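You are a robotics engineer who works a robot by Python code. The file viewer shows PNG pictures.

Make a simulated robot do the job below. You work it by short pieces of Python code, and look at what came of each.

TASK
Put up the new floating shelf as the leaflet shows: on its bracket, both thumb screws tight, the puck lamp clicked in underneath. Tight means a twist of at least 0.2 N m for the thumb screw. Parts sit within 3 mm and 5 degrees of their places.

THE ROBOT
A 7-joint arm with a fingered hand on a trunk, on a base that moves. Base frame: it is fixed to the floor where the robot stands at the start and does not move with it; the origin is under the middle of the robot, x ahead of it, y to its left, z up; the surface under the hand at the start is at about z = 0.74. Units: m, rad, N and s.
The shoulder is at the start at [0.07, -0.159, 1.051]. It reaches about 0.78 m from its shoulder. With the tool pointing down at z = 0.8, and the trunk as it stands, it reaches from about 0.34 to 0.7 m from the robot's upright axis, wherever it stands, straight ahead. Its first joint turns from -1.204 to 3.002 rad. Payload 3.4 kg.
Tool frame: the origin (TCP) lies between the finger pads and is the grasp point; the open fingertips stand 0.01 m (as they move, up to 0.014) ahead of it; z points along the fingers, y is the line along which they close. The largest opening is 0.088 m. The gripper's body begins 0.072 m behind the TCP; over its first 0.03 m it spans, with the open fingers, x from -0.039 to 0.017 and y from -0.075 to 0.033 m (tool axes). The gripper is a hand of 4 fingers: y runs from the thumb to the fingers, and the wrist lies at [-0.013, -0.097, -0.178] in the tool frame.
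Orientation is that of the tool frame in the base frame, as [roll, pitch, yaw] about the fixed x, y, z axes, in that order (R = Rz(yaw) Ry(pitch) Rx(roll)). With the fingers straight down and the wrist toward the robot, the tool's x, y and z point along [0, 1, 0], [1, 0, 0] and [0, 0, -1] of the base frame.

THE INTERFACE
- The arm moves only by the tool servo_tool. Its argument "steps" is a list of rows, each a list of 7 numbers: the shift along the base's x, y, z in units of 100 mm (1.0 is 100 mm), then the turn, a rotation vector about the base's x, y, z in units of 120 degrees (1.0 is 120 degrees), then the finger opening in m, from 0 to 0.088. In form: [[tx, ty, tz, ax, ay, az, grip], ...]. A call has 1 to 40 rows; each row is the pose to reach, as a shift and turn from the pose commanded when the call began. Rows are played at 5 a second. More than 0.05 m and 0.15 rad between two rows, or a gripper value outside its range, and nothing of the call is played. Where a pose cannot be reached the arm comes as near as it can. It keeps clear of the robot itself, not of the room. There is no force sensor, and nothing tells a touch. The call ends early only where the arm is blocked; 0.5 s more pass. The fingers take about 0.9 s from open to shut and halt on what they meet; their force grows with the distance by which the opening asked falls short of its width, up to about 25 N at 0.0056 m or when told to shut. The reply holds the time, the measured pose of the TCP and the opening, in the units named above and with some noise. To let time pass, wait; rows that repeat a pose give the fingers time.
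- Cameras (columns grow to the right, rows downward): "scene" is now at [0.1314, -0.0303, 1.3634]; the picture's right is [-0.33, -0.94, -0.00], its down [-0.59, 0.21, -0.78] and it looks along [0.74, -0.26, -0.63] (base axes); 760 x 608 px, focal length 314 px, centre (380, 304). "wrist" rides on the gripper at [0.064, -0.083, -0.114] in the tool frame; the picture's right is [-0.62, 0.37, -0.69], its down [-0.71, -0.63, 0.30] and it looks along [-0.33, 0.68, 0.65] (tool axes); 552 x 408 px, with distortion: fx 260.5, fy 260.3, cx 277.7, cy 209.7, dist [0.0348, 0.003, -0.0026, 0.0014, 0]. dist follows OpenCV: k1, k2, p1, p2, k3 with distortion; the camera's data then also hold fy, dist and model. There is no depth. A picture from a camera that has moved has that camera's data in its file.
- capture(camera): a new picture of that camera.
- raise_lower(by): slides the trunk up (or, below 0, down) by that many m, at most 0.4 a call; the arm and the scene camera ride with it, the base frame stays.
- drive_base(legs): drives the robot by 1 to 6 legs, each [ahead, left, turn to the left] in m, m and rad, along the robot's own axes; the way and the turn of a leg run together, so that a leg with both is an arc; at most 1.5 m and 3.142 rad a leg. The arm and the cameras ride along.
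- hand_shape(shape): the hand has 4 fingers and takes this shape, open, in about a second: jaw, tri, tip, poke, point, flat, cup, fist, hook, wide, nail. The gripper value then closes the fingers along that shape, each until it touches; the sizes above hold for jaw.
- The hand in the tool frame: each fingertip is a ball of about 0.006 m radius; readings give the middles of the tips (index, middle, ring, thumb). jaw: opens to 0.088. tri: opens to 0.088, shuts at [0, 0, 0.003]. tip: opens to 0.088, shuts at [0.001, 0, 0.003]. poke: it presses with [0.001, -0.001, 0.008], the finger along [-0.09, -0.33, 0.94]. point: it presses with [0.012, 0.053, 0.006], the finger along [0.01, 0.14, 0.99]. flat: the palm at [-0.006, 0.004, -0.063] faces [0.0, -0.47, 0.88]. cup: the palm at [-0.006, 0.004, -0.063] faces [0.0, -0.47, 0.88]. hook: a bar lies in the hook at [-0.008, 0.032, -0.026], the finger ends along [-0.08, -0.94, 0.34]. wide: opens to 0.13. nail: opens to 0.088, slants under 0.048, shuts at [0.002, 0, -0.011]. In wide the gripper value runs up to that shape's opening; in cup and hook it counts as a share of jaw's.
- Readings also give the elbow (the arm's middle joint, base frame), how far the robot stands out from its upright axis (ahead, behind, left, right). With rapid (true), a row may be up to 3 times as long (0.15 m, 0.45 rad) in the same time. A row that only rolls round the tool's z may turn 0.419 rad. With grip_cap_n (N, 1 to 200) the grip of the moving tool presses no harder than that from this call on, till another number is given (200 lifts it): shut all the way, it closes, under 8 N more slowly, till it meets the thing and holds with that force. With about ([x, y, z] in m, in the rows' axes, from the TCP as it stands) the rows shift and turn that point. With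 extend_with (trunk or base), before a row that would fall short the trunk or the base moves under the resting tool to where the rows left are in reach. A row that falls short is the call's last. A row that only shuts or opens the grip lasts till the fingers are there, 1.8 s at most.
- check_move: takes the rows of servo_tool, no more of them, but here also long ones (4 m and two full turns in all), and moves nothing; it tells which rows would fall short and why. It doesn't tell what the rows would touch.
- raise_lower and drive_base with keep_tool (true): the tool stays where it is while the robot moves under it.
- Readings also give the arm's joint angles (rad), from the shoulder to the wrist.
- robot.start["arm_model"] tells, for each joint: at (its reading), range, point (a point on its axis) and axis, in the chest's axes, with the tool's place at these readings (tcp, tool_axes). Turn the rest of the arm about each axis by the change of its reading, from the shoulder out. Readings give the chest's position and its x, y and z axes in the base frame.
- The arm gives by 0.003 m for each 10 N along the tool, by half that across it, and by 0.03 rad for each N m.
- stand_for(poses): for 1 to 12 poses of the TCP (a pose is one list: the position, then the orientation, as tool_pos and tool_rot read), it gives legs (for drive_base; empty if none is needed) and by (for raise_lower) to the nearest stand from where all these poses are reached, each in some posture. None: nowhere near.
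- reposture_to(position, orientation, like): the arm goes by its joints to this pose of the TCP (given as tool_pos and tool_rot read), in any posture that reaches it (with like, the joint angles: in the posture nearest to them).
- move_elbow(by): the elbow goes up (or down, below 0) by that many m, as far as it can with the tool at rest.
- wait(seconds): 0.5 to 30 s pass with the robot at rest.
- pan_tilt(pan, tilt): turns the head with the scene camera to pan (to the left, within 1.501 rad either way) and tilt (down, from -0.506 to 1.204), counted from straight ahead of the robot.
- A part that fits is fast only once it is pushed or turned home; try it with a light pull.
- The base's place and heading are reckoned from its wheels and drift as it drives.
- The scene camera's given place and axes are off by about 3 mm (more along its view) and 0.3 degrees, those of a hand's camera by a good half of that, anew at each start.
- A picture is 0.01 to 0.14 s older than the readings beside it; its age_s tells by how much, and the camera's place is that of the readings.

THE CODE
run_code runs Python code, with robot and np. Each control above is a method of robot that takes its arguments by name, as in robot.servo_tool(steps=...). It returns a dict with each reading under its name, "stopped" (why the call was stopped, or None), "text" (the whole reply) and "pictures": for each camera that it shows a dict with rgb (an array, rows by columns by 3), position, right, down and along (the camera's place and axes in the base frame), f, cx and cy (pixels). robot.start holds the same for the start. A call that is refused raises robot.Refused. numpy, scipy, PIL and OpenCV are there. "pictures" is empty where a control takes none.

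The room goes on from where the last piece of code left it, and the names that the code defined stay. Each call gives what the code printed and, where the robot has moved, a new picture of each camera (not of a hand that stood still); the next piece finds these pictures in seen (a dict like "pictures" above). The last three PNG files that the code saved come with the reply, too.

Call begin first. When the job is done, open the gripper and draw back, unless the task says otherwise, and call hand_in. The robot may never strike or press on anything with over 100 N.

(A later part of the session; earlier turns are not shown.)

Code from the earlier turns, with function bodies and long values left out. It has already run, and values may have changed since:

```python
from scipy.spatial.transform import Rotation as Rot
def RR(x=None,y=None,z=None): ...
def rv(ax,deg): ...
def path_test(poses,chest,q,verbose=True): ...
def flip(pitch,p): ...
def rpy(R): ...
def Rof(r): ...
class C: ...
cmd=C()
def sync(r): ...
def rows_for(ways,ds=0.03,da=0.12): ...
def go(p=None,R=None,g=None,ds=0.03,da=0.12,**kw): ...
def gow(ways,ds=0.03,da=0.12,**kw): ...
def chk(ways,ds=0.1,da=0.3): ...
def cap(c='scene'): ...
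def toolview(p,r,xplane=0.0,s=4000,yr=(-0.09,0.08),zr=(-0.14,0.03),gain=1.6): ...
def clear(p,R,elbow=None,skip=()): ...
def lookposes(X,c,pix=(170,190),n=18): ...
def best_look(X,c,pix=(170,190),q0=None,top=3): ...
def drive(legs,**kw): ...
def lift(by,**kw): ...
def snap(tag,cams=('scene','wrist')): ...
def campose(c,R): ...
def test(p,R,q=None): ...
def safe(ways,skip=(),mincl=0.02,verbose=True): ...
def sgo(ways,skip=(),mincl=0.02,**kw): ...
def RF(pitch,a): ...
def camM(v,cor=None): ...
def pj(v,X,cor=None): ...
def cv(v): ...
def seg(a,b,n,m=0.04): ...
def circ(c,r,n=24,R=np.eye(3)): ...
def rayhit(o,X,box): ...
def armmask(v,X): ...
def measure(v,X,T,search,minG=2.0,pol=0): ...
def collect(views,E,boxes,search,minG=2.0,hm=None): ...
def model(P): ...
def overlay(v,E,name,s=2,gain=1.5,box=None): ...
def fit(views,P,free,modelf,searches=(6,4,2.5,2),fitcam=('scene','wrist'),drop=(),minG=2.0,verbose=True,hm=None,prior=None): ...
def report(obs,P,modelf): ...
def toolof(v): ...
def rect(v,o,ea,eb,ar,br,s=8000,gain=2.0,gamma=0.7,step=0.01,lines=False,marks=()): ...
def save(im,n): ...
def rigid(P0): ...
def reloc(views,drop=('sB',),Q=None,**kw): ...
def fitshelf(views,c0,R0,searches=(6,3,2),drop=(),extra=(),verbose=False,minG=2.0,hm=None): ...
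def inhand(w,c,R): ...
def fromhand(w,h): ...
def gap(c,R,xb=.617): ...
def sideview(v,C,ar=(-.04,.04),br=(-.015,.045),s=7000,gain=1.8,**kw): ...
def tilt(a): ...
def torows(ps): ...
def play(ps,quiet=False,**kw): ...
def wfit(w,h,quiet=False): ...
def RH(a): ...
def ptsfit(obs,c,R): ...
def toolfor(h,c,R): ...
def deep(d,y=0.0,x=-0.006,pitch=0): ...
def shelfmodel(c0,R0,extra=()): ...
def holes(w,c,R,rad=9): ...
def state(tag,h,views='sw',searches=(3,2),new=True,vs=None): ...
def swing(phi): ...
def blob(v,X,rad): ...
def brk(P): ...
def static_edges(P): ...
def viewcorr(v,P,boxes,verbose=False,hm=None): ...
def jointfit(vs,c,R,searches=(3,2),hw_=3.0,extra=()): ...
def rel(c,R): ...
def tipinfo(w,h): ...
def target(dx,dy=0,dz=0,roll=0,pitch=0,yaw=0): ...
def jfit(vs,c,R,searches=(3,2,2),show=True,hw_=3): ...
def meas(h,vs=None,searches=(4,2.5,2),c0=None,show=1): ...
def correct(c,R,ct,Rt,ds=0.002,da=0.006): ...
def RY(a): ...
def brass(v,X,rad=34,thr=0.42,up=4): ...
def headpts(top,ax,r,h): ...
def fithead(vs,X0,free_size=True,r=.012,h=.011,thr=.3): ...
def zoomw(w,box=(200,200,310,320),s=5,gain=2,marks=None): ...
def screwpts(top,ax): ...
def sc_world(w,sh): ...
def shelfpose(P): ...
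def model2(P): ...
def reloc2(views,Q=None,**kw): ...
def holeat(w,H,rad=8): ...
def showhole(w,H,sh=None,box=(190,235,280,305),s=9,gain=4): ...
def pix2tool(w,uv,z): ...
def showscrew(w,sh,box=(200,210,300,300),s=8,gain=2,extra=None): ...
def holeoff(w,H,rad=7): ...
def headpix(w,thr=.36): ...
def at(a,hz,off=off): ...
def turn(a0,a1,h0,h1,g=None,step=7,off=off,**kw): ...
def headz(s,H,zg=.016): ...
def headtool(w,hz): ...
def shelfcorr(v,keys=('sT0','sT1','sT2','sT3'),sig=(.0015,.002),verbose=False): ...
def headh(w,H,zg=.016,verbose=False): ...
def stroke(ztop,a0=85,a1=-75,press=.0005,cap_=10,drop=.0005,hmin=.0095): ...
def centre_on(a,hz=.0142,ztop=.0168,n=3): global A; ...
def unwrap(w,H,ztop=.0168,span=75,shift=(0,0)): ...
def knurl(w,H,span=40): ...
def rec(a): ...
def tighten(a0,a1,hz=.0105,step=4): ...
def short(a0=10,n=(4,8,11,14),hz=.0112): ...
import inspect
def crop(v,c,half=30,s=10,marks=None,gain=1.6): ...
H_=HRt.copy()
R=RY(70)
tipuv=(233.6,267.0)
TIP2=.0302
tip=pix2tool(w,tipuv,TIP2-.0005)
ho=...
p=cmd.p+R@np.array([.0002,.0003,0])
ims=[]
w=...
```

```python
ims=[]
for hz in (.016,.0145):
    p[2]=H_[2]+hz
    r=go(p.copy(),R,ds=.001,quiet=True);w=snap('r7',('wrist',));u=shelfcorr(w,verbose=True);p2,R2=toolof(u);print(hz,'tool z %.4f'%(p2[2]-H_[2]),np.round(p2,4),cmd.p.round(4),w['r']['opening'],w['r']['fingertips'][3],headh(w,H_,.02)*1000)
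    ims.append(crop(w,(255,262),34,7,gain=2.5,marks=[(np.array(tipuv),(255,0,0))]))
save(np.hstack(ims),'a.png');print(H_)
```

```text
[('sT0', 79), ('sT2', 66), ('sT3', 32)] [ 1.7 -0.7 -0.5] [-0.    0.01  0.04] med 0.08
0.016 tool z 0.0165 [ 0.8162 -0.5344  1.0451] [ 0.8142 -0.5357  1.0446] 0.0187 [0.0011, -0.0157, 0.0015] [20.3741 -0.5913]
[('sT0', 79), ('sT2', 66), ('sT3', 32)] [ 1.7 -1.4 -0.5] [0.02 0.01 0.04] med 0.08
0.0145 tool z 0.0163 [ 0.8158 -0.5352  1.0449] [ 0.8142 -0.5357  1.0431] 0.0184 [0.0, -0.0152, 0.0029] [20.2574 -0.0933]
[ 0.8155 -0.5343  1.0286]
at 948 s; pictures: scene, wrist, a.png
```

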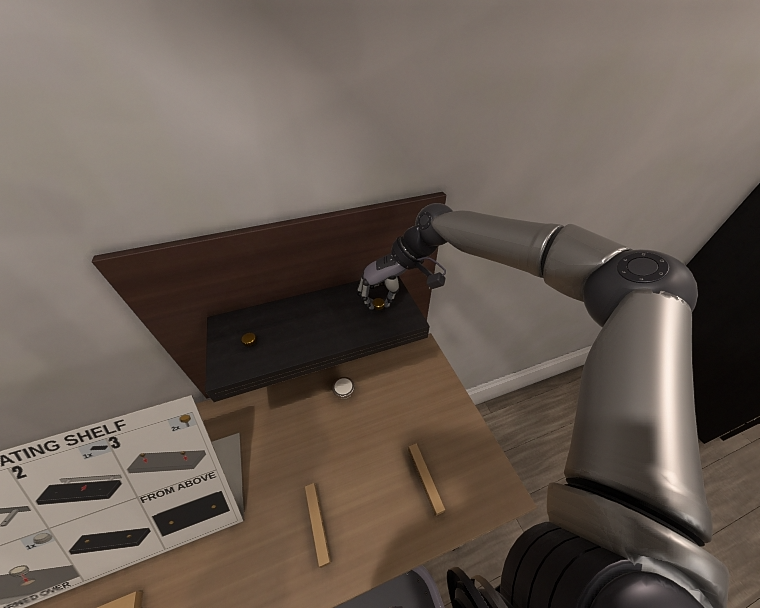

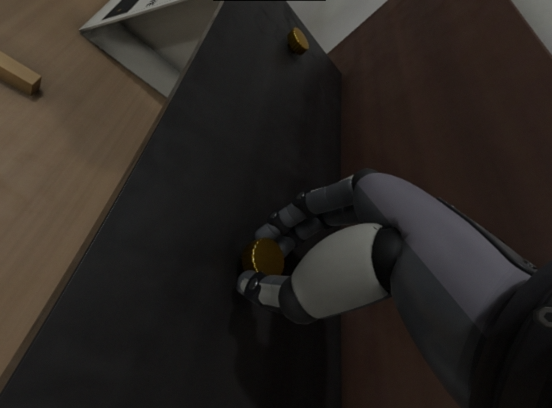

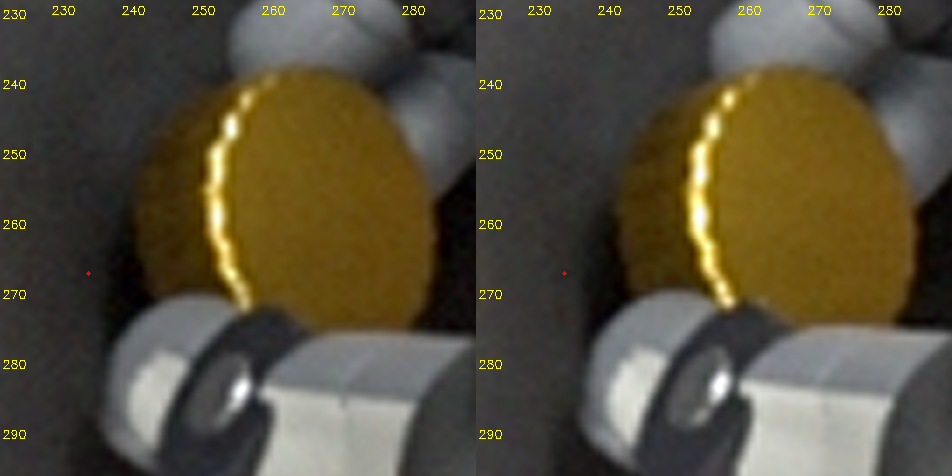

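```python
A=np.array([.8143,-.5340,H_[2]])
print(safe([at(a,.0135)+(0.,) for a in (70,35,0,-35,-75)],skip=('shelf',),mincl=.005))
go(*at(70,.0140),ds=.001,quiet=True)
r=turn(70,-70,.0137,.013,quiet=True);w=snap('r8',('wrist',));print(w['r']['opening'],w['r']['fingertips'],toolof(w)[0]-cmd.p)
go(at(-70,.0155)[0],g=0.03,quiet=True);go(g=.042,quiet=True);go(g=.042,quiet=True)
turn(-70,85,.017,.017,step=16,quiet=True);w2=snap('r9',('wrist',));z=headh(w2,H_,.02);p2,R2=toolof(w2);print(z*1000,headtool(w2,p2[2]-H_[2]-z[0])*1000)
save(np.hstack([crop(x,(255,262),34,7,gain=2.5) for x in (w,w2)]),'a.png')
```

```text
safe? True (0.028, 'panel') margin 0.63 e 0.000 [ 2.26  0.23  0.5   1.51 -1.29 -1.26  2.18] 
True
0.0171 [[0.0084, 0.0142, 0.0027], [-0.0077, 0.0157, 0.0044], [-0.0211, -0.0041, -0.0552], [0.0018, -0.0158, 0.0033]] [0.0014 0.0007 0.002 ]
[20.7242 -0.3946] [ 0.7699 -0.6425]
at 961 s; pictures: scene, wrist, a.png
```

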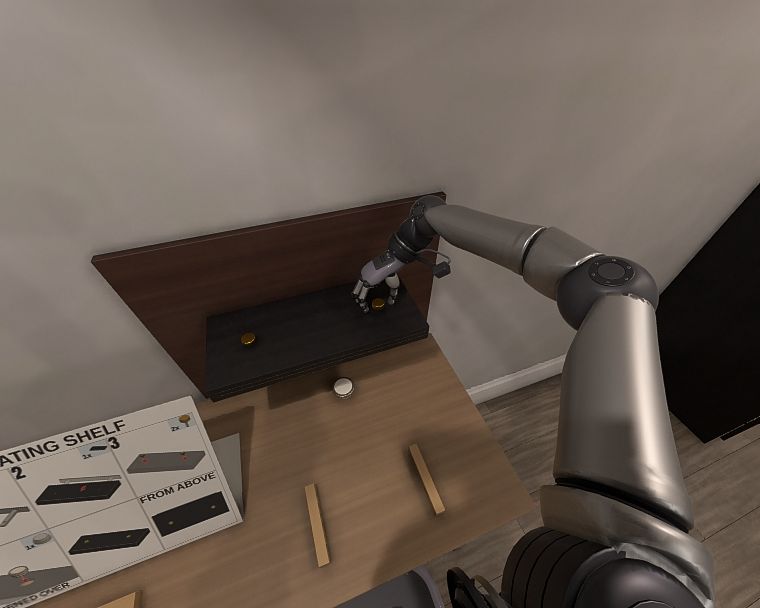

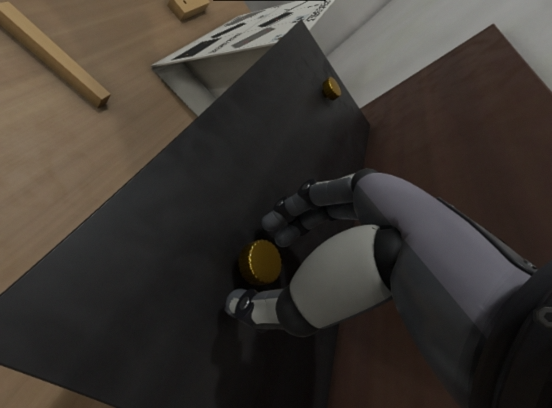

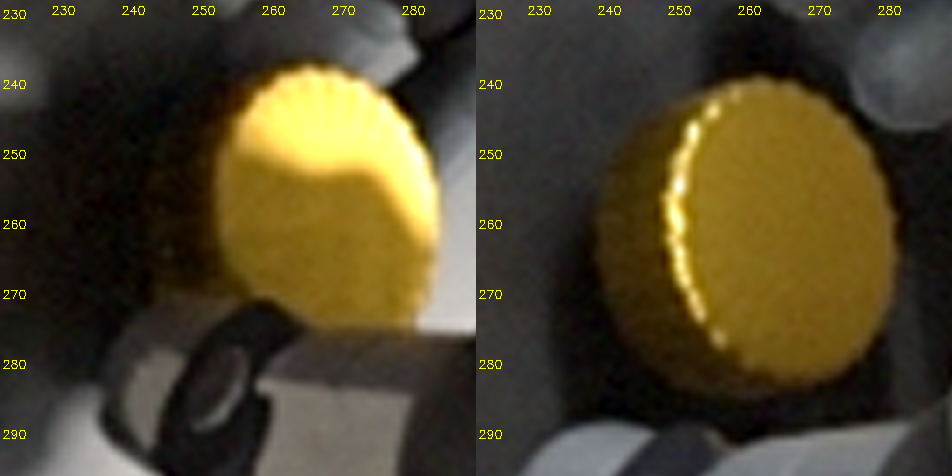

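```python
zt=.0205;LOG=[]
for i in range(3):
    zt=stroke(zt,press=.0015)
```

```text
t 969.8 end err [-0.2  0.4  2. ] [-0.16  0.02 -0.13] open 0.0192 tips x [0.0071, -0.0067, -0.0005] | top [20.21 -0.37] tool z 0.0206 head in tool [-0.4 -0.1]
t 985.0 end err [ 3.3 -1.6  2.2] [-0.02 -0.28 -0.17] open 0.0183 tips x [0.0083, -0.007, 0.0003] | top [20.42 -1.4 ] tool z 0.0185 head in tool [ 0.8 -1.6]
t 999.6 end err [ 2.4 -0.5  2.3] [-0.09 -0.05 -0.16] open 0.018 tips x [0.0072, -0.0076, -0.0002] | top [19.32 -0.4 ] tool z 0.0196 head in tool [ 0.4 -0.4]
at 1006 s; pictures: scene, wrist
```

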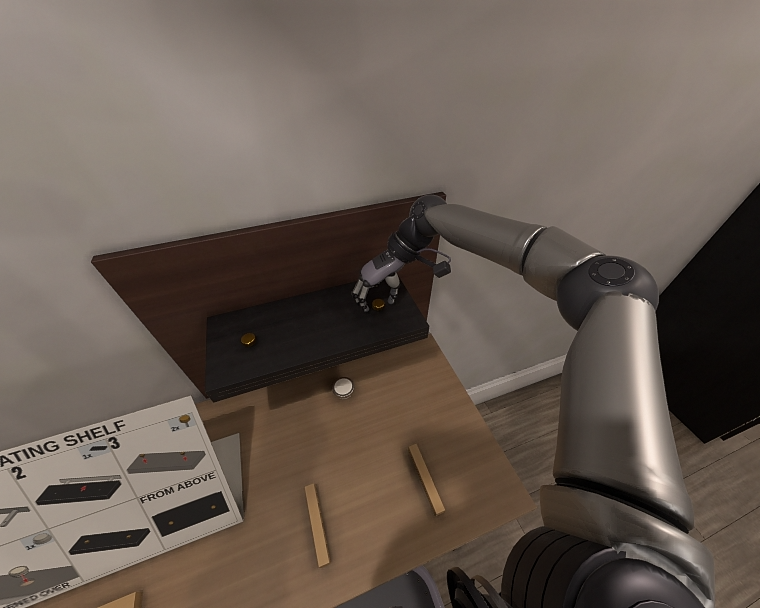

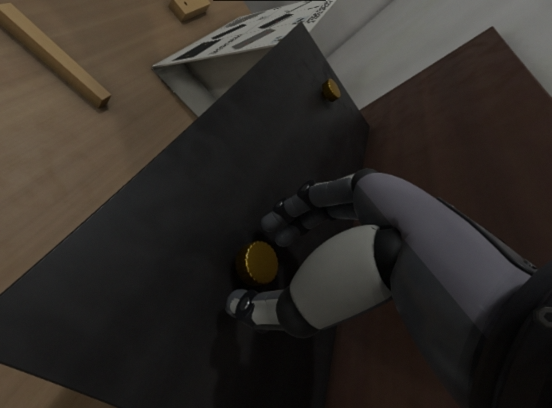

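```python
for i in range(4):
    zt=stroke(zt-.0015,press=.0008)
    w=LOG[-1][0]
    if w['r']['opening']<.015 or abs(w['r']['fingertips'][3][0])>.004 or zt<.0174: break
```

```text
t 1014.4 end err [0.8 0.1 2. ] [-0.09  0.14 -0.18] open 0.0176 tips x [0.008, -0.0064, 0.0011] | top [18.77 -0.38] tool z 0.0150 head in tool [ 0.8 -1.2]
t 1028.8 end err [1.1 0.5 0.9] [ 0.34 -0.03  0.16] open 0.0207 tips x [0.0076, -0.0079, -0.0015] | top [18.62 -0.32] tool z 0.0163 head in tool [ 0.5 -1.1]
t 1043.8 end err [1.3 1.2 1.9] [ 0.11 -0.16  0.04] open 0.0189 tips x [0.0062, -0.0078, 0.0011] | top [17.93 -0.39] tool z 0.0162 head in tool [0.3 0.2]
t 1058.8 end err [-0.3  1.5  1.7] [ 0.03 -0.01 -0.28] open 0.0183 tips x [0.0066, -0.0069, 0.0013] | top [17.46 -0.43] tool z 0.0137 head in tool [ 0.7 -1. ]
at 1066 s; pictures: scene, wrist
```

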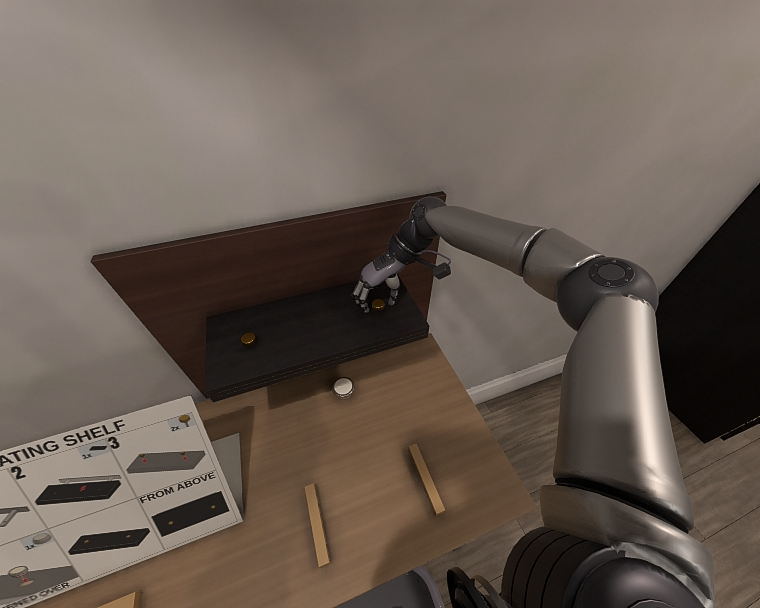

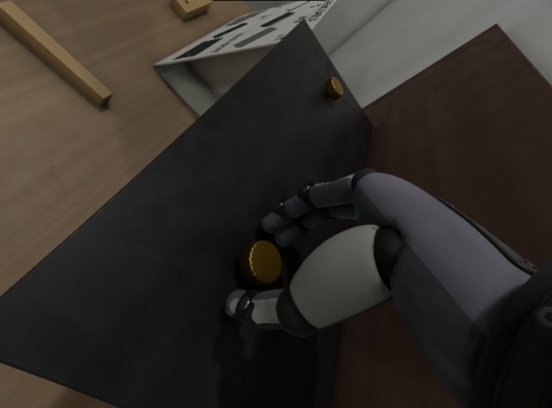

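```python
def feel(a0=85,a1=-75,hz=.0125,step=16,cap_=10):
    go(*at(a0,hz),g=0.034,ds=0.003,da=0.25,quiet=True);go(g=0.0,grip_cap_n=cap_,quiet=True);r=go(g=0.0,quiet=True)
    a=a0;seated=False
    while a>a1:
        b=max(a-step,a1);r=turn(a,b,hz-.0005,hz-.0005,step=8,quiet=True);a=b;t=r['fingertips']
        print(a,r['opening'],[round(t[i][0]*1000,1) for i in(0,1,3)],round(t[3][1]*1000,1),'yaw %.2f'%np.degrees(Rot.from_matrix(RR(r['tool_rot'])@cmd.R.T).as_rotvec())[2])
        if r['opening']<.0145 or abs(t[3][0])>.004: seated=True;break
    go(at(a,hz)[0],g=0.03,quiet=True);go(g=0.042,quiet=True);go(g=0.042,quiet=True)
    turn(a,a0,hz,hz,step=16,quiet=True) if a!=a0 else None
    w2=snap('u',('wrist',));z=headh(w2,H_,.017);p2,R2=toolof(w2);print('top',(z*1000).round(2),'tool z %.4f'%(p2[2]-H_[2]));return seated
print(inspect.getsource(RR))
seated=feel()
```

```text
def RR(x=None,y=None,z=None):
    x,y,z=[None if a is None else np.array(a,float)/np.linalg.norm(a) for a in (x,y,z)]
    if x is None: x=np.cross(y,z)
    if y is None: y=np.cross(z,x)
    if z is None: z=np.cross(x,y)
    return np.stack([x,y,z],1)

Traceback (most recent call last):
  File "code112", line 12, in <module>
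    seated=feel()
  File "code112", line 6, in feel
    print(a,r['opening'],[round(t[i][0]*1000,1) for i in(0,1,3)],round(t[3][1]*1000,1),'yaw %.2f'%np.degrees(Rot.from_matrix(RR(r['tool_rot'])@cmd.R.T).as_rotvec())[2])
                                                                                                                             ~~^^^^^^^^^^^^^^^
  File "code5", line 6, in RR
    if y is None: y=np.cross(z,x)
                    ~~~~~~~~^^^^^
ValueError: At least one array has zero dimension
at 1070 s; pictures: scene, wrist
```

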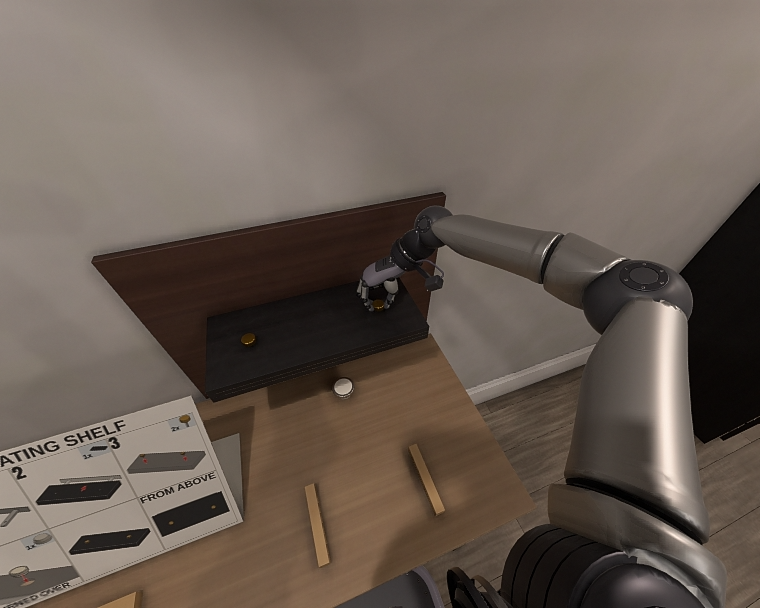

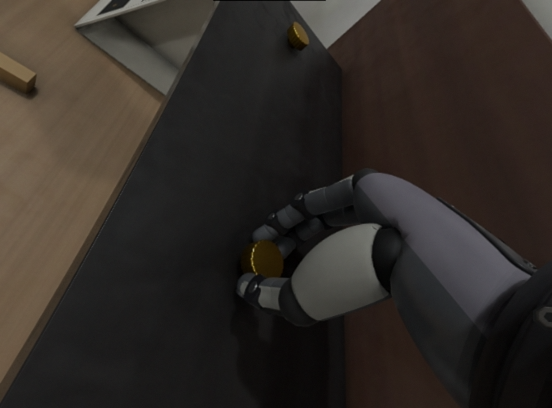

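```python
def feel(a0=85,a1=-75,hz=.0125,step=16,cap_=10,start=None):
    if start is None:
        go(*at(a0,hz),g=0.034,ds=0.003,da=0.25,quiet=True);go(g=0.0,grip_cap_n=cap_,quiet=True);r=go(g=0.0,quiet=True)
    a=a0 if start is None else start;seated=False
    while a>a1:
        b=max(a-step,a1);r=turn(a,b,hz-.0005,hz-.0005,step=8,quiet=True);a=b;t=r['fingertips']
        print(a,r['opening'],[round(t[i][0]*1000,1) for i in(0,1,3)],round(t[3][1]*1000,1),'yaw %.2f'%np.degrees((Rot.from_euler('xyz',r['tool_rot'])*Rot.from_matrix(cmd.R.T)).as_rotvec())[2])
        if r['opening']<.0145 or abs(t[3][0])>.004: seated=True;break
    go(at(a,hz)[0],g=0.03,quiet=True);go(g=0.042,quiet=True);go(g=0.042,quiet=True)
    turn(a,a0,hz,hz,step=16,quiet=True) if a!=a0 else None
    w2=snap('u',('wrist',));z=headh(w2,H_,.017);p2,R2=toolof(w2);print('top',(z*1000).round(2),'tool z %.4f'%(p2[2]-H_[2]));return seated
seated=feel(start=69);print(seated)
```

```text
53 0.0186 [7.3, -7.7, -1.3] -17.2 yaw 0.01
37 0.0186 [7.7, -7.7, -0.7] -15.9 yaw -0.15
21 0.0174 [8.6, -6.4, -0.8] -17.3 yaw -0.08
5 0.0169 [6.3, -7.8, -0.2] -16.5 yaw 0.05
-11 0.0163 [7.7, -8.4, 1.2] -16.6 yaw 0.01
-27 0.0162 [7.7, -8.4, -0.1] -15.8 yaw -0.20
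-43 0.0162 [7.7, -8.4, -1.0] -15.3 yaw -0.07
-59 0.0156 [7.7, -8.4, -0.9] -15.7 yaw 0.05
-75 0.0158 [7.7, -8.4, -0.9] -15.7 yaw -0.16
top [17.12 -0.38] tool z 0.0126
False
at 1085 s; pictures: scene, wrist
```

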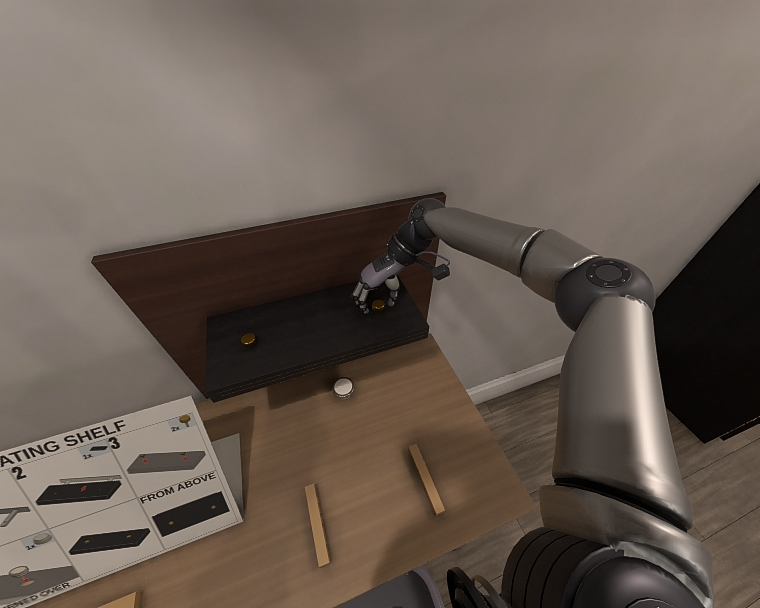

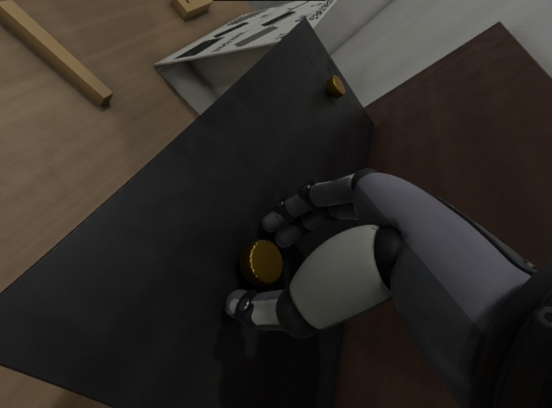

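```python
seated=feel();print(seated)
```

```text
69 0.0175 [6.9, -7.6, -0.9] -17.0 yaw -0.12
53 0.017 [6.9, -7.0, -0.9] -16.9 yaw -0.16
37 0.0168 [6.9, -7.0, -0.3] -17.4 yaw 0.08
21 0.0172 [8.5, -7.0, 0.0] -16.9 yaw 0.04
5 0.0172 [8.5, -7.0, 0.0] -16.9 yaw 0.11
-11 0.0168 [8.5, -7.0, 0.7] -16.4 yaw -0.05
-27 0.0167 [8.5, -7.1, 0.7] -16.4 yaw 0.37
-43 0.0168 [8.5, -6.6, 2.6] -15.5 yaw 0.04
-59 0.0154 [6.8, -6.5, 3.7] -12.6 yaw 0.11
-75 0.0172 [8.3, -7.0, 1.0] -13.8 yaw 0.41
top [17.46 -1.25] tool z 0.0133
False
at 1105 s; pictures: scene, wrist
```

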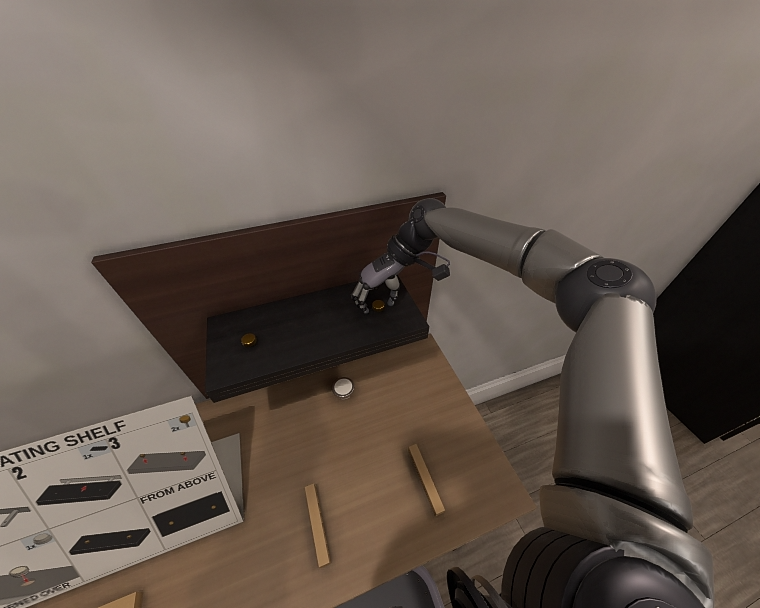

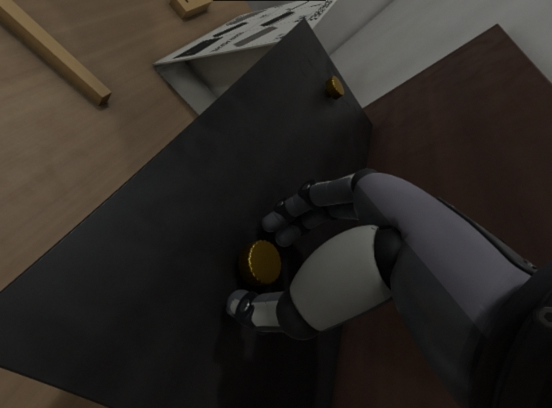

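```python
print(cmd.last['fingertips'])
turn(85,20,.0125,.0115,step=12,quiet=True)
w=centre_on(20,hz=.0105);print(A,w['r']['fingertips'])
TW=[]
a=tighten(20,-40)
```

```text
[[0.0075, 0.0255, 0.0032], [-0.0073, 0.0268, 0.0029], [-0.021, -0.006, -0.0471], [-0.0004, -0.0284, 0.0021]]
tool z 0.0111 head in tool [-0.2 -1. ]
tool z 0.0116 head in tool [0.  0.3]
[ 0.813  -0.5347  1.0286] [[0.0075, 0.0255, 0.0032], [-0.006, 0.0264, 0.0033], [-0.021, -0.006, -0.0471], [0.0009, -0.027, 0.0019]]
a 20 err [1.1 2.1 0.1] yaw err -0.15 open 0.0157 knurl (12.6, 3.6) [[8.1, 14.0, 3.7], [-8.5, 15.4, 2.9], [0.5, -14.6, 2.5]]
a 16 err [1.2 2.7 2. ] yaw err 0.05 open 0.0156 knurl (5.0, 7.2) [[7.7, 13.4, 3.0], [-8.5, 15.4, 2.9], [-0.2, -13.8, 2.6]]
a 12 err [1.4 3.2 1.6] yaw err 0.22 open 0.0152 knurl (4.2, 12.0) [[7.7, 13.4, 3.0], [-8.5, 15.4, 2.9], [-0.2, -13.8, 2.6]]
a 8 err [0.8 4.2 1.5] yaw err 0.16 open 0.0156 knurl (0.9, 14.6) [[7.1, 13.2, 2.5], [-8.5, 15.4, 2.9], [-0.2, -13.8, 2.6]]
a 4 err [1.6 3.1 0.1] yaw err 0.35 open 0.0156 knurl (11.1, 17.3) [[7.1, 13.2, 2.5], [-8.5, 15.4, 2.9], [-0.2, -13.8, 2.6]]
a 0 err [1.6 2.8 1.2] yaw err 0.18 open 0.0156 knurl (6.6, 16.8) [[7.1, 13.2, 2.5], [-8.5, 15.4, 2.9], [0.0, -14.1, 2.2]]
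a -4 err [2.5 3.6 0.4] yaw err 0.56 open 0.0156 knurl (2.6, 15.2) [[7.1, 13.2, 2.5], [-8.5, 15.4, 2.9], [0.0, -14.1, 2.2]]
a -8 err [2.  2.9 1.6] yaw err 0.44 open 0.0156 knurl (13.7, 14.1) [[7.1, 13.2, 2.5], [-8.5, 15.4, 2.9], [0.0, -14.1, 2.2]]
a -12 err [2.5 2.8 0.5] yaw err 0.27 open 0.0155 knurl (10.0, 14.0) [[7.1, 13.2, 2.5], [-8.5, 15.4, 2.9], [0.0, -14.1, 2.2]]
a -16 err [2.6 4.  1.6] yaw err 0.34 open 0.0155 knurl (6.5, 15.5) [[7.1, 13.2, 2.5], [-8.5, 15.4, 2.9], [-0.6, -13.7, 2.0]]
a -20 err [2.6 3.3 1.5] yaw err 0.41 open 0.0147 knurl (2.3, 15.5) [[7.9, 13.4, 2.8], [-6.1, 15.8, 3.4], [-0.6, -14.1, 2.1]]
a -24 err [1.7 2.  1.7] yaw err 0.27 open 0.0146 knurl (0.7, 13.9) [[9.2, 13.7, 3.1], [-4.7, 16.5, 2.7], [-0.6, -14.1, 2.1]]
a -28 err [8.7 0.6 2.3] yaw err -0.24 open 0.0078 knurl (0.5, 18.1) [[4.3, 8.7, 2.2], [-7.9, 9.2, 2.4], [12.0, 10.6, -6.5]]
grip gives
STOP time: 1130.0
tool_pos: [0.83, -0.5323, 1.0446]
tool_rot: [3.133, -0.007, 1.073]
opening: 0.0264
shape: tri
fingertips: [[0.0076, 0.0209, 0.0036], [-0.0068, 0.0216, 0.0029], [-0.0205, -0.0058, -0.0468], [0.0058, 0.0005, -0.0015]]
joint angles: [2.505, 0.215, 0.227, 1.812, -1.494, -0.574, 1.744]
elbow: [0.5156, -0.5732, 1.4169]
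joints allow a turn about the tool's z of: [2.269, -0.524]
trunk travel left (down, up): [-0.835, 0.005]
robot x, y, heading: [0.2562, -0.3611, -0.002]
stands out: [0.616, 0.236, 0.259, 0.273]
chest position: [0.27, -0.361, 1.2125]
chest axes: [[1.0, 0.0016, -0.0091], [-0.0016, 1.0, 0.0007], [0.0091, -0.0007, 1.0]]
head pan, tilt: [-0.351, 0.801]
Traceback (most recent call last):
  File "code115", line 5, in <module>
    a=tighten(20,-40)
  File "code88", line 15, in tighten
    go(g=0.03,quiet=True);go(g=0.042,quiet=True);go(g=0.042,quiet=True);rec(a);return a
    ~~^^^^^^^^^^^^^^^^^^^
  File "code8", line 25, in go
    def go(p=None,R=None,g=None,ds=0.03,da=0.12,**kw): return play(rows_for([(p,R,g)],ds,da),**kw)
                                                              ~~~~^^^^^^^^^^^^^^^^^^^^^^^^^^^^^^^^
  File "code38", line 22, in play
    print('STOP',r['text']);sync(r);raise RuntimeError('stopped')
                                    ^^^^^^^^^^^^^^^^^^^^^^^^^^^^^
RuntimeError: stopped
at 1130 s; pictures: scene, wrist
```

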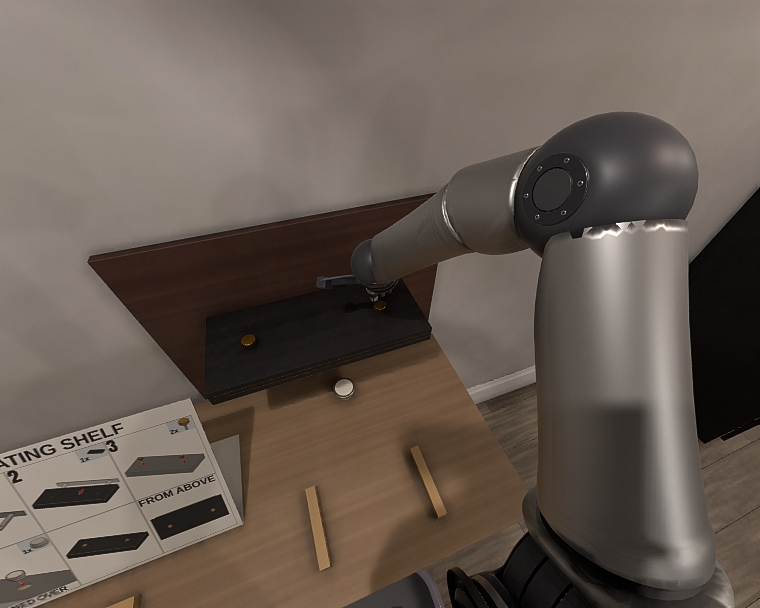

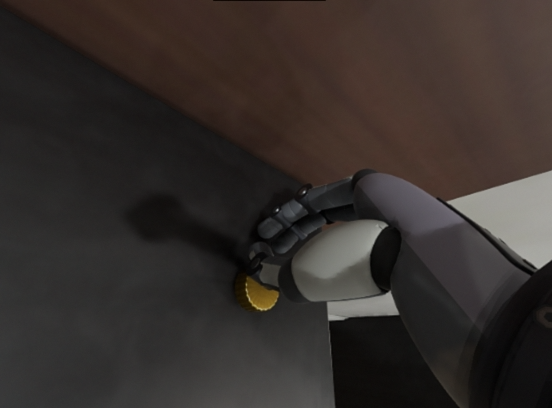

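```python
print(cmd.last.get('stopped'));print(cmd.p,cmd.g)
save(crop(seen['wrist'],(265,265),60,7,gain=2.0),'a.png')
```

```text
None
[ 0.83   -0.5323  1.0446] 0.03
at 1130 s; pictures: a.png
```

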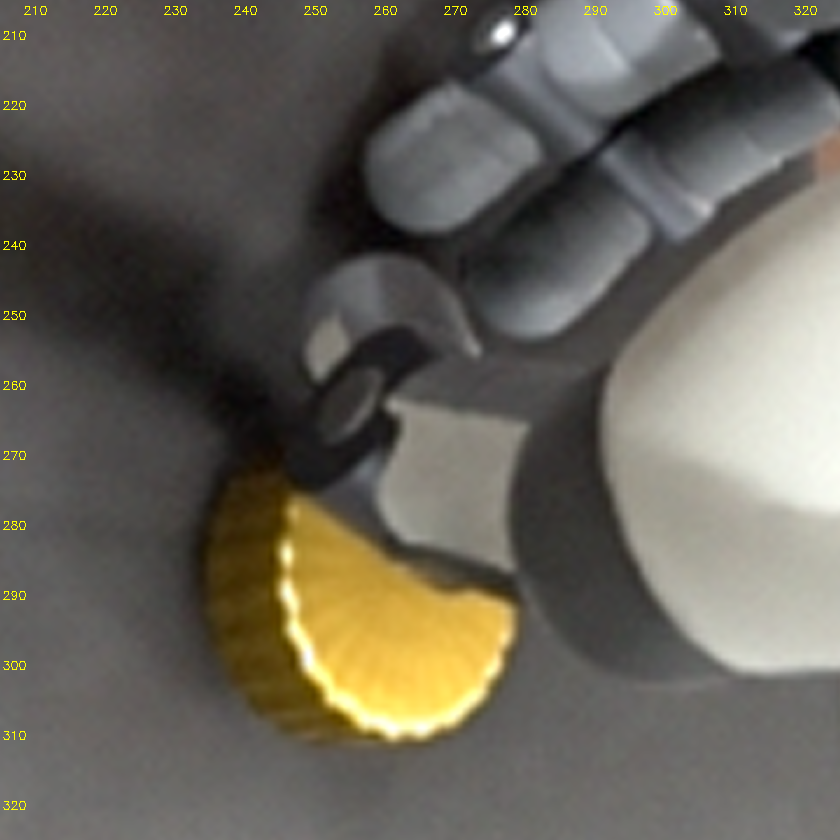

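```python
cmd.p,cmd.R=at(-28,.0105);pm=np.array([.83,-.5323,1.0446])
def raw(ways,ds=.004,da=.1,**kw):
    ps=rows_for(ways,ds,da);r=robot.servo_tool(steps=[[float(x) for x in row] for row in torows(ps)],**kw)
    cmd.p,cmd.R,cmd.g=ps[-1][0].copy(),ps[-1][1].copy(),ps[-1][2];cmd.last=r
    print('t',r['time'],r['stopped'],r['tool_pos'],'err',((np.array(r['tool_pos'])-cmd.p)*1000).round(1),r['opening'],r['fingertips'][3],r['chest position']);return r
r=raw([(pm+[.003,0,.002],cmd.R,0.004)],ds=.005,grip_cap_n=5)
r=raw([(cmd.p+[0,0,.025],cmd.R,0.004)],ds=.005)
r=raw([(cmd.p+[0,0,.005],cmd.R,0.04)],ds=.005)
r=raw([(cmd.p,cmd.R,0.04)]);print(r['fingertips'])
```

```text
t 1131.7 None [0.8347, -0.5315, 1.0472] err [1.7 0.8 0.6] 0.0107 [0.0008, -0.0028, 0.0] [0.2582, -0.3611, 1.2125]
t 1133.5 None [0.8335, -0.5321, 1.0715] err [ 0.5  0.2 -0.1] 0.0035 [0.0005, -0.0053, 0.0023] [0.2581, -0.3614, 1.2122]
t 1134.4 None [0.8336, -0.5316, 1.077] err [0.6 0.7 0.4] 0.0386 [0.0007, -0.025, 0.002] [0.2581, -0.3615, 1.2122]
t 1134.6 None [0.8336, -0.5317, 1.077] err [0.6 0.6 0.4] 0.0388 [0.0001, -0.0271, 0.0027] [0.2581, -0.3615, 1.2122]
[[0.0066, 0.0259, 0.0033], [-0.0064, 0.0266, 0.0036], [-0.021, -0.0061, -0.0472], [0.0001, -0.0271, 0.0027]]
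at 1135 s; pictures: scene, wrist
```

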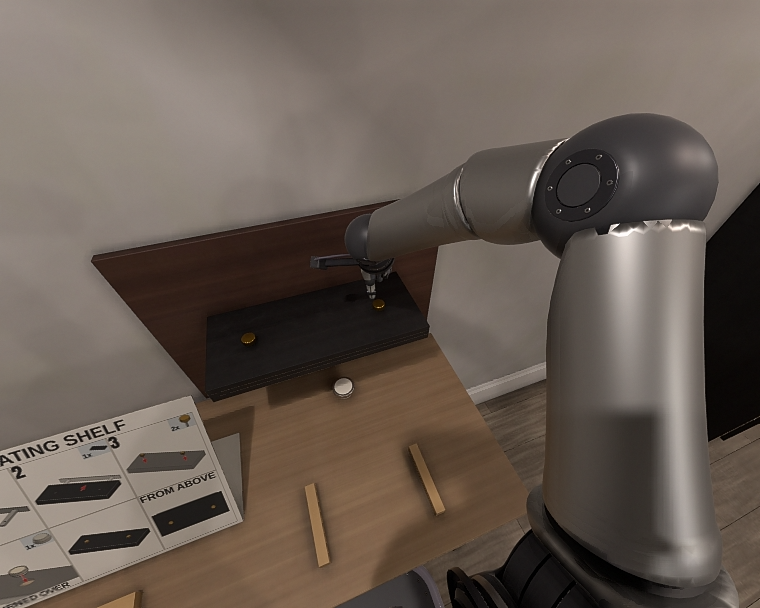

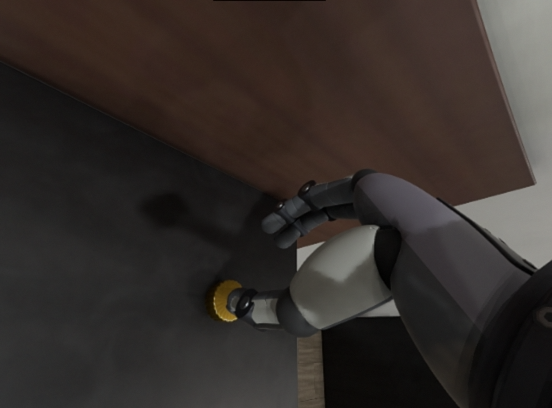

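```python
A=np.array([.8143,-.5330,H_[2]])
def release(a,hz,gave):
    if gave:
        pm=np.array(cmd.last['tool_pos']);raw([(pm+[0,0,.001],cmd.R,0.004)],ds=.005,grip_cap_n=5);raw([(cmd.p+[0,0,.025],cmd.R,0.004)],ds=.005);raw([(cmd.p+[0,0,.003],cmd.R,0.04)]);raw([(cmd.p,cmd.R,0.04)])
        go(*at(a,.04),quiet=True);go(*at(a,.02),ds=.005,quiet=True);go(*at(a,hz),ds=.003,quiet=True)
    else:
        go(g=0.03,quiet=True);go(g=0.04,quiet=True);go(g=0.04,quiet=True)
def tighten2(a0,a1,hz=.0105,step=4):
    rec(a0);go(g=0.03,quiet=True);go(g=0.0,grip_cap_n=200,quiet=True);go(g=0.0,quiet=True);rec(a0);gave=False
    for a in range(a0-step,a1-1,-step):
        raw([(*at(a,hz),0.)]) if 0 else go(*at(a,hz),quiet=True)
        r=rec(a);t=r['fingertips'][3];f=r['fingertips'][1]
        if t[1]>-.010: print('grip gave');gave=True;break
        if abs(t[0])>.004 or f[0]>-.0055: print('about to give');break
    release(a,hz,gave);rec(a);return a
go(*at(20,.04),g=.04,quiet=True);go(*at(20,.02),ds=.005,quiet=True);go(*at(20,.0105),ds=.003,quiet=True)
w=snap('c',('wrist',));u=shelfcorr(w);p2,R2=toolof(u);print(headh(w,H_,.017)*1000,headtool(u,p2[2]-H_[2]-.0168)*1000,p2-H_)
TW=[];a=tighten2(20,-16)
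```

```text
[16.7299 -0.037 ] [-0.1297 -1.4611] [0.0008 0.0009 0.0115]
a 20 err [1.8 1.5 1.6] yaw err -0.32 open 0.0388 knurl (1.5, 8.4) [[6.6, 25.9, 3.3], [-6.4, 26.6, 3.6], [0.1, -27.1, 2.7]]
a 20 err [0.5 1.9 1. ] yaw err -0.20 open 0.0157 knurl (12.3, 6.3) [[8.6, 12.8, 2.5], [-11.9, 10.9, 3.3], [0.4, -15.6, 2.2]]
a 16 err [1.6 2.7 1. ] yaw err -0.02 open 0.0147 knurl (12.3, 11.8) [[8.6, 12.8, 2.5], [-12.1, 10.8, 3.0], [-1.0, -16.6, 1.7]]
a 12 err [2.9 0.6 1.1] yaw err -0.14 open 0.0147 knurl (12.9, 8.3) [[6.7, 12.3, 3.6], [-8.2, 12.1, 4.3], [-2.1, -16.6, 2.1]]
a 8 err [ 3.4 -0.3  0.3] yaw err -0.19 open 0.0143 knurl (2.3, 3.0) [[8.3, 12.9, 2.6], [-6.9, 13.1, 2.8], [-0.8, -17.0, 1.6]]
a 4 err [1.7 0.4 1. ] yaw err 0.26 open 0.0152 knurl (2.1, 11.6) [[4.3, 13.4, 3.6], [-6.7, 13.2, 3.0], [-1.6, -16.5, 1.8]]
a 0 err [3.8 1.3 1.5] yaw err 0.33 open 0.0152 knurl (3.2, 15.5) [[4.3, 13.4, 3.6], [-7.1, 12.0, 2.6], [-2.2, -16.8, 2.4]]
a -4 err [ 3.  -0.3  0.4] yaw err 0.10 open 0.015 knurl (0.9, 13.0) [[6.0, 13.5, 2.8], [-7.8, 12.5, 3.3], [-2.4, -16.5, 1.8]]
a -8 err [ 3.2 -0.4  0.3] yaw err 0.45 open 0.015 knurl (14.6, 13.6) [[6.0, 13.5, 2.8], [-7.8, 12.5, 3.3], [-3.0, -16.7, 1.6]]
a -12 err [ 1.5 -0.4 -1. ] yaw err 0.33 open 0.0149 knurl (10.7, 3.8) [[6.0, 13.5, 2.8], [-7.8, 12.5, 3.3], [-1.4, -16.0, 2.2]]
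a -16 err [1.8 0.3 2.1] yaw err 0.23 open 0.0146 knurl (8.8, 14.1) [[6.0, 13.5, 2.8], [-7.8, 12.5, 3.3], [0.8, -16.1, 2.3]]
a -16 err [1.8 1.2 1.2] yaw err -0.18 open 0.0397 knurl (9.1, 29.8) [[6.3, 26.2, 3.3], [-5.8, 26.2, 4.0], [-0.2, -27.6, 2.2]]
at 1159 s; pictures: scene, wrist
```

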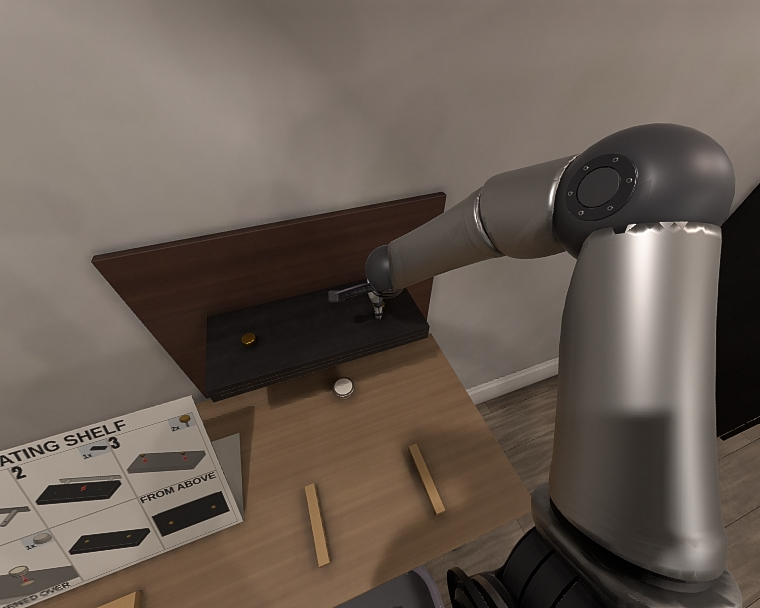

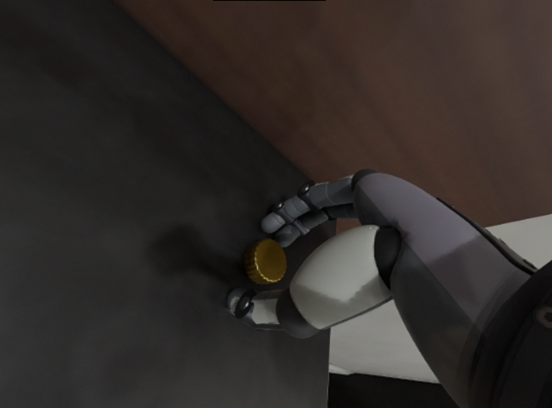

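```python
go(*at(12,.0105),quiet=True);go(*at(8,.0105),quiet=True)
a=tighten2(8,-28)
```

```text
a 8 err [1.1 1.5 0.8] yaw err -0.05 open 0.0397 knurl (8.4, 10.0) [[6.3, 26.2, 3.3], [-5.8, 26.2, 4.0], [-0.2, -27.6, 2.2]]
a 8 err [1.5 1.1 0.6] yaw err -0.14 open 0.0149 knurl (4.9, 8.1) [[6.8, 12.6, 3.1], [-5.6, 14.6, 2.7], [0.2, -15.6, 2.4]]
a 4 err [1.7 0.1 1.1] yaw err 0.09 open 0.0145 knurl (2.9, 4.2) [[9.6, 13.3, 3.7], [-3.9, 15.7, 3.4], [0.1, -15.5, 1.9]]
about to give
a 4 err [1.5 0.7 1.6] yaw err 0.15 open 0.0392 knurl (7.6, 7.9) [[7.1, 26.2, 3.1], [-6.6, 26.4, 3.8], [0.4, -25.6, 1.8]]
at 1170 s; pictures: scene, wrist
```

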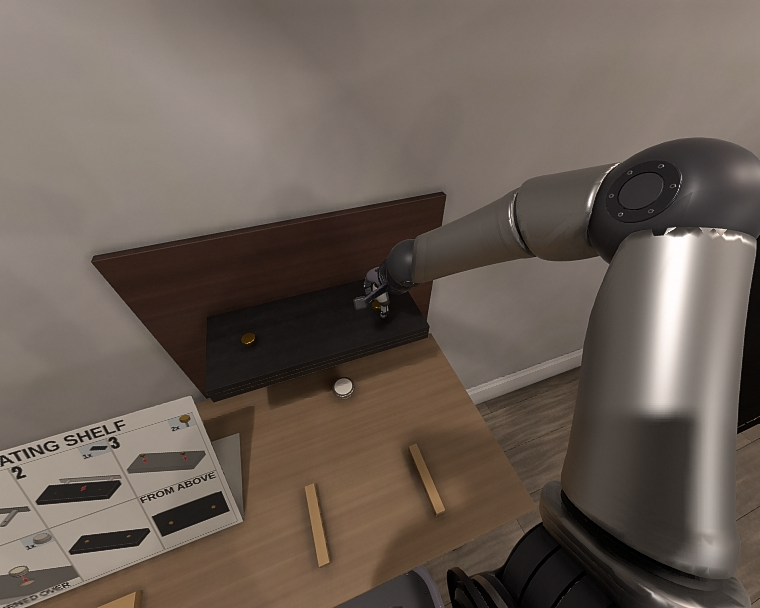

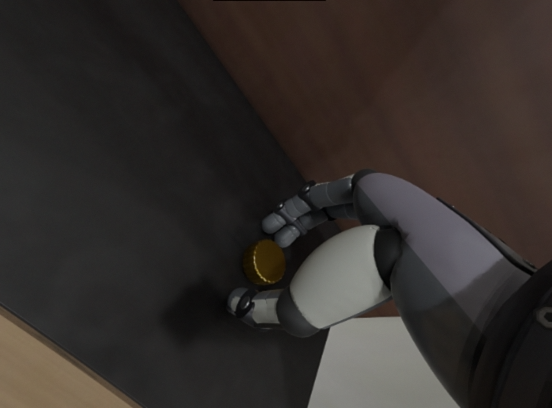

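```python
def tighten2(a0,a1,hz=.0105,step=4):
    rec(a0);go(g=0.03,quiet=True);go(g=0.0,grip_cap_n=200,quiet=True);go(g=0.0,quiet=True);rec(a0);gave=False
    for a in range(a0-step,a1-1,-step):
        raw([(*at(a,hz),0.)]) if 0 else go(*at(a,hz),quiet=True)
        r=rec(a);t=r['fingertips'][3];f=r['fingertips'][1]
        if t[1]>-.010: print('grip gave');gave=True;break
        if abs(t[0])>.0045 or f[0]>-.002: print('about to give');break
    release(a,hz,gave);rec(a);return a
A=np.array([.8145,-.5338,H_[2]])
go(*at(14,.0105),quiet=True);go(*at(10,.0105),quiet=True)
a=tighten2(10,-26)
```

```text
a 10 err [1.1 0.4 1.2] yaw err -0.19 open 0.0392 knurl (6.9, 11.6) [[7.1, 26.2, 3.1], [-6.6, 26.4, 3.8], [0.4, -25.6, 1.8]]
a 10 err [1.1 0.8 1.2] yaw err -0.25 open 0.0166 knurl (7.4, 20.8) [[8.3, 14.0, 3.9], [-7.0, 14.0, 2.8], [-0.1, -16.0, 2.6]]
a 6 err [2.2 1.4 0.8] yaw err -0.11 open 0.0158 knurl (5.2, 17.9) [[8.6, 12.4, 4.8], [-6.3, 13.3, 3.0], [-1.6, -16.2, 2.1]]
a 2 err [1.7 2.6 0.7] yaw err 0.41 open 0.0149 knurl (5.0, 5.7) [[6.5, 13.3, 3.5], [-8.4, 14.7, 2.9], [-2.7, -16.0, 2.0]]
a -2 err [2.2 1.8 0.4] yaw err 0.13 open 0.0143 knurl (6.5, 6.2) [[6.5, 13.3, 3.5], [-6.1, 15.1, 3.2], [-2.7, -16.0, 2.0]]
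a -6 err [2.6 1.4 1.3] yaw err 0.46 open 0.0139 knurl (8.6, 7.4) [[6.5, 13.3, 3.5], [-5.7, 14.5, 2.8], [-2.7, -16.0, 2.0]]
a -10 err [-0.2 -1.5  0.8] yaw err 0.06 open 0.0138 knurl (1.9, 6.2) [[6.9, 15.3, 4.5], [-8.3, 10.2, 2.1], [1.2, -15.6, 2.0]]
a -14 err [1.6 0.2 1.5] yaw err -0.00 open 0.0141 knurl (2.7, 8.5) [[6.9, 15.3, 4.5], [-8.6, 12.2, 2.4], [-1.6, -15.2, 2.0]]
a -18 err [ 0.5 -0.5  1.9] yaw err 0.56 open 0.0142 knurl (0.0, 12.1) [[5.3, 14.1, 4.1], [-8.6, 12.2, 2.4], [-2.7, -15.0, 2.3]]
a -22 err [0.6 0.4 0.7] yaw err 0.37 open 0.0149 knurl (0.2, 13.7) [[5.3, 13.9, 2.7], [-9.1, 12.9, 2.2], [-3.9, -14.4, 1.1]]
a -26 err [ 1.  -0.7  2.2] yaw err 0.27 open 0.0146 knurl (3.8, 10.1) [[5.5, 14.1, 2.3], [-9.1, 13.3, 3.2], [-1.9, -15.2, 2.2]]
a -26 err [2.2 1.2 0.1] yaw err -0.11 open 0.0397 knurl (0.6, 43.5) [[9.0, 26.5, 2.7], [-7.8, 26.4, 2.9], [0.0, -26.8, 2.1]]
at 1191 s; pictures: scene, wrist
```

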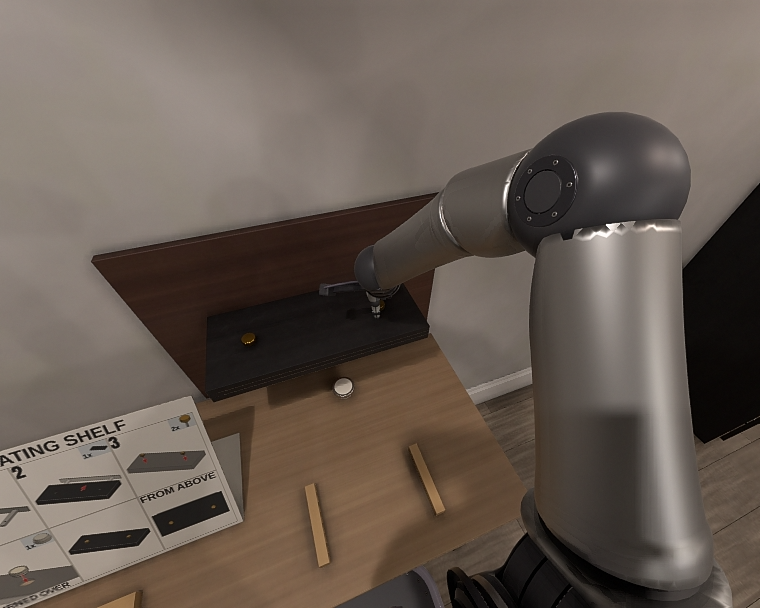

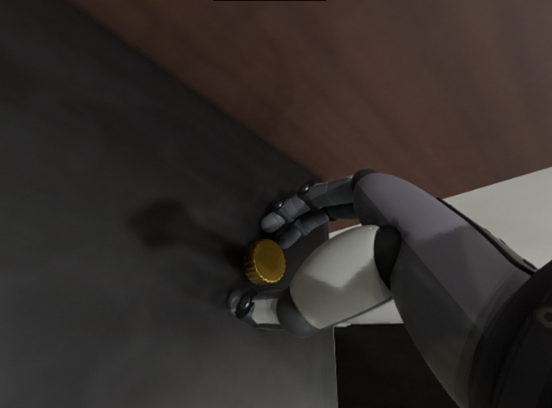

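```python
turn(-26,12,.0105,.0105,step=10,quiet=True);go(*at(6,.0105),quiet=True)
a=tighten2(6,-26)
```

```text
a 6 err [1.  1.4 1.4] yaw err -0.17 open 0.0397 knurl (2.2, 11.7) [[9.0, 26.5, 2.7], [-7.8, 26.4, 2.9], [0.0, -26.8, 2.1]]
a 6 err [0.9 0.8 1.4] yaw err -0.21 open 0.0139 knurl (2.8, 18.2) [[6.9, 13.5, 2.8], [-8.6, 12.1, 2.7], [1.3, -15.6, 2.1]]
a 2 err [ 1.4 -0.7  0.5] yaw err -0.05 open 0.0139 knurl (2.3, 21.8) [[6.9, 13.5, 2.8], [-8.7, 12.4, 2.8], [-0.7, -15.4, 1.8]]
a -2 err [0.8 1.8 1.2] yaw err -0.13 open 0.0142 knurl (1.0, 14.5) [[6.0, 13.5, 2.7], [-8.7, 13.6, 3.0], [-1.4, -16.3, 2.4]]
a -6 err [ 1.   1.6 -0.5] yaw err 0.17 open 0.0142 knurl (14.7, 11.9) [[6.1, 13.2, 3.6], [-8.7, 13.6, 3.0], [-3.1, -15.6, 1.9]]
a -10 err [2.2 3.6 0.5] yaw err 0.63 open 0.0136 knurl (2.5, 8.0) [[6.1, 13.2, 3.6], [-8.7, 13.6, 3.0], [-2.8, -16.1, 2.3]]
a -14 err [2.1 1.9 1.2] yaw err 0.24 open 0.0127 knurl (1.7, 11.7) [[7.2, 13.0, 3.0], [-6.2, 12.9, 4.3], [-2.8, -16.1, 2.3]]
a -18 err [ 2.8 -0.4  1. ] yaw err 0.48 open 0.0132 knurl (11.7, 2.2) [[7.2, 13.0, 3.0], [-6.9, 12.3, 2.8], [-2.4, -15.8, 1.6]]
a -22 err [ 2.4 -0.7  2.3] yaw err 0.45 open 0.0132 knurl (7.6, 6.3) [[7.2, 13.0, 3.0], [-6.9, 12.3, 2.8], [-0.1, -16.6, 2.2]]
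a -26 err [ 1.9 -0.6  0.3] yaw err 0.65 open 0.0132 knurl (2.5, 7.4) [[7.2, 13.0, 3.0], [-6.9, 12.3, 2.8], [-0.1, -16.6, 2.2]]
a -26 err [1.5 0.1 1. ] yaw err 0.07 open 0.0401 knurl (4.2, 40.5) [[6.5, 25.4, 4.1], [-7.3, 26.1, 3.0], [0.3, -27.5, 2.1]]
at 1210 s; pictures: scene, wrist
```

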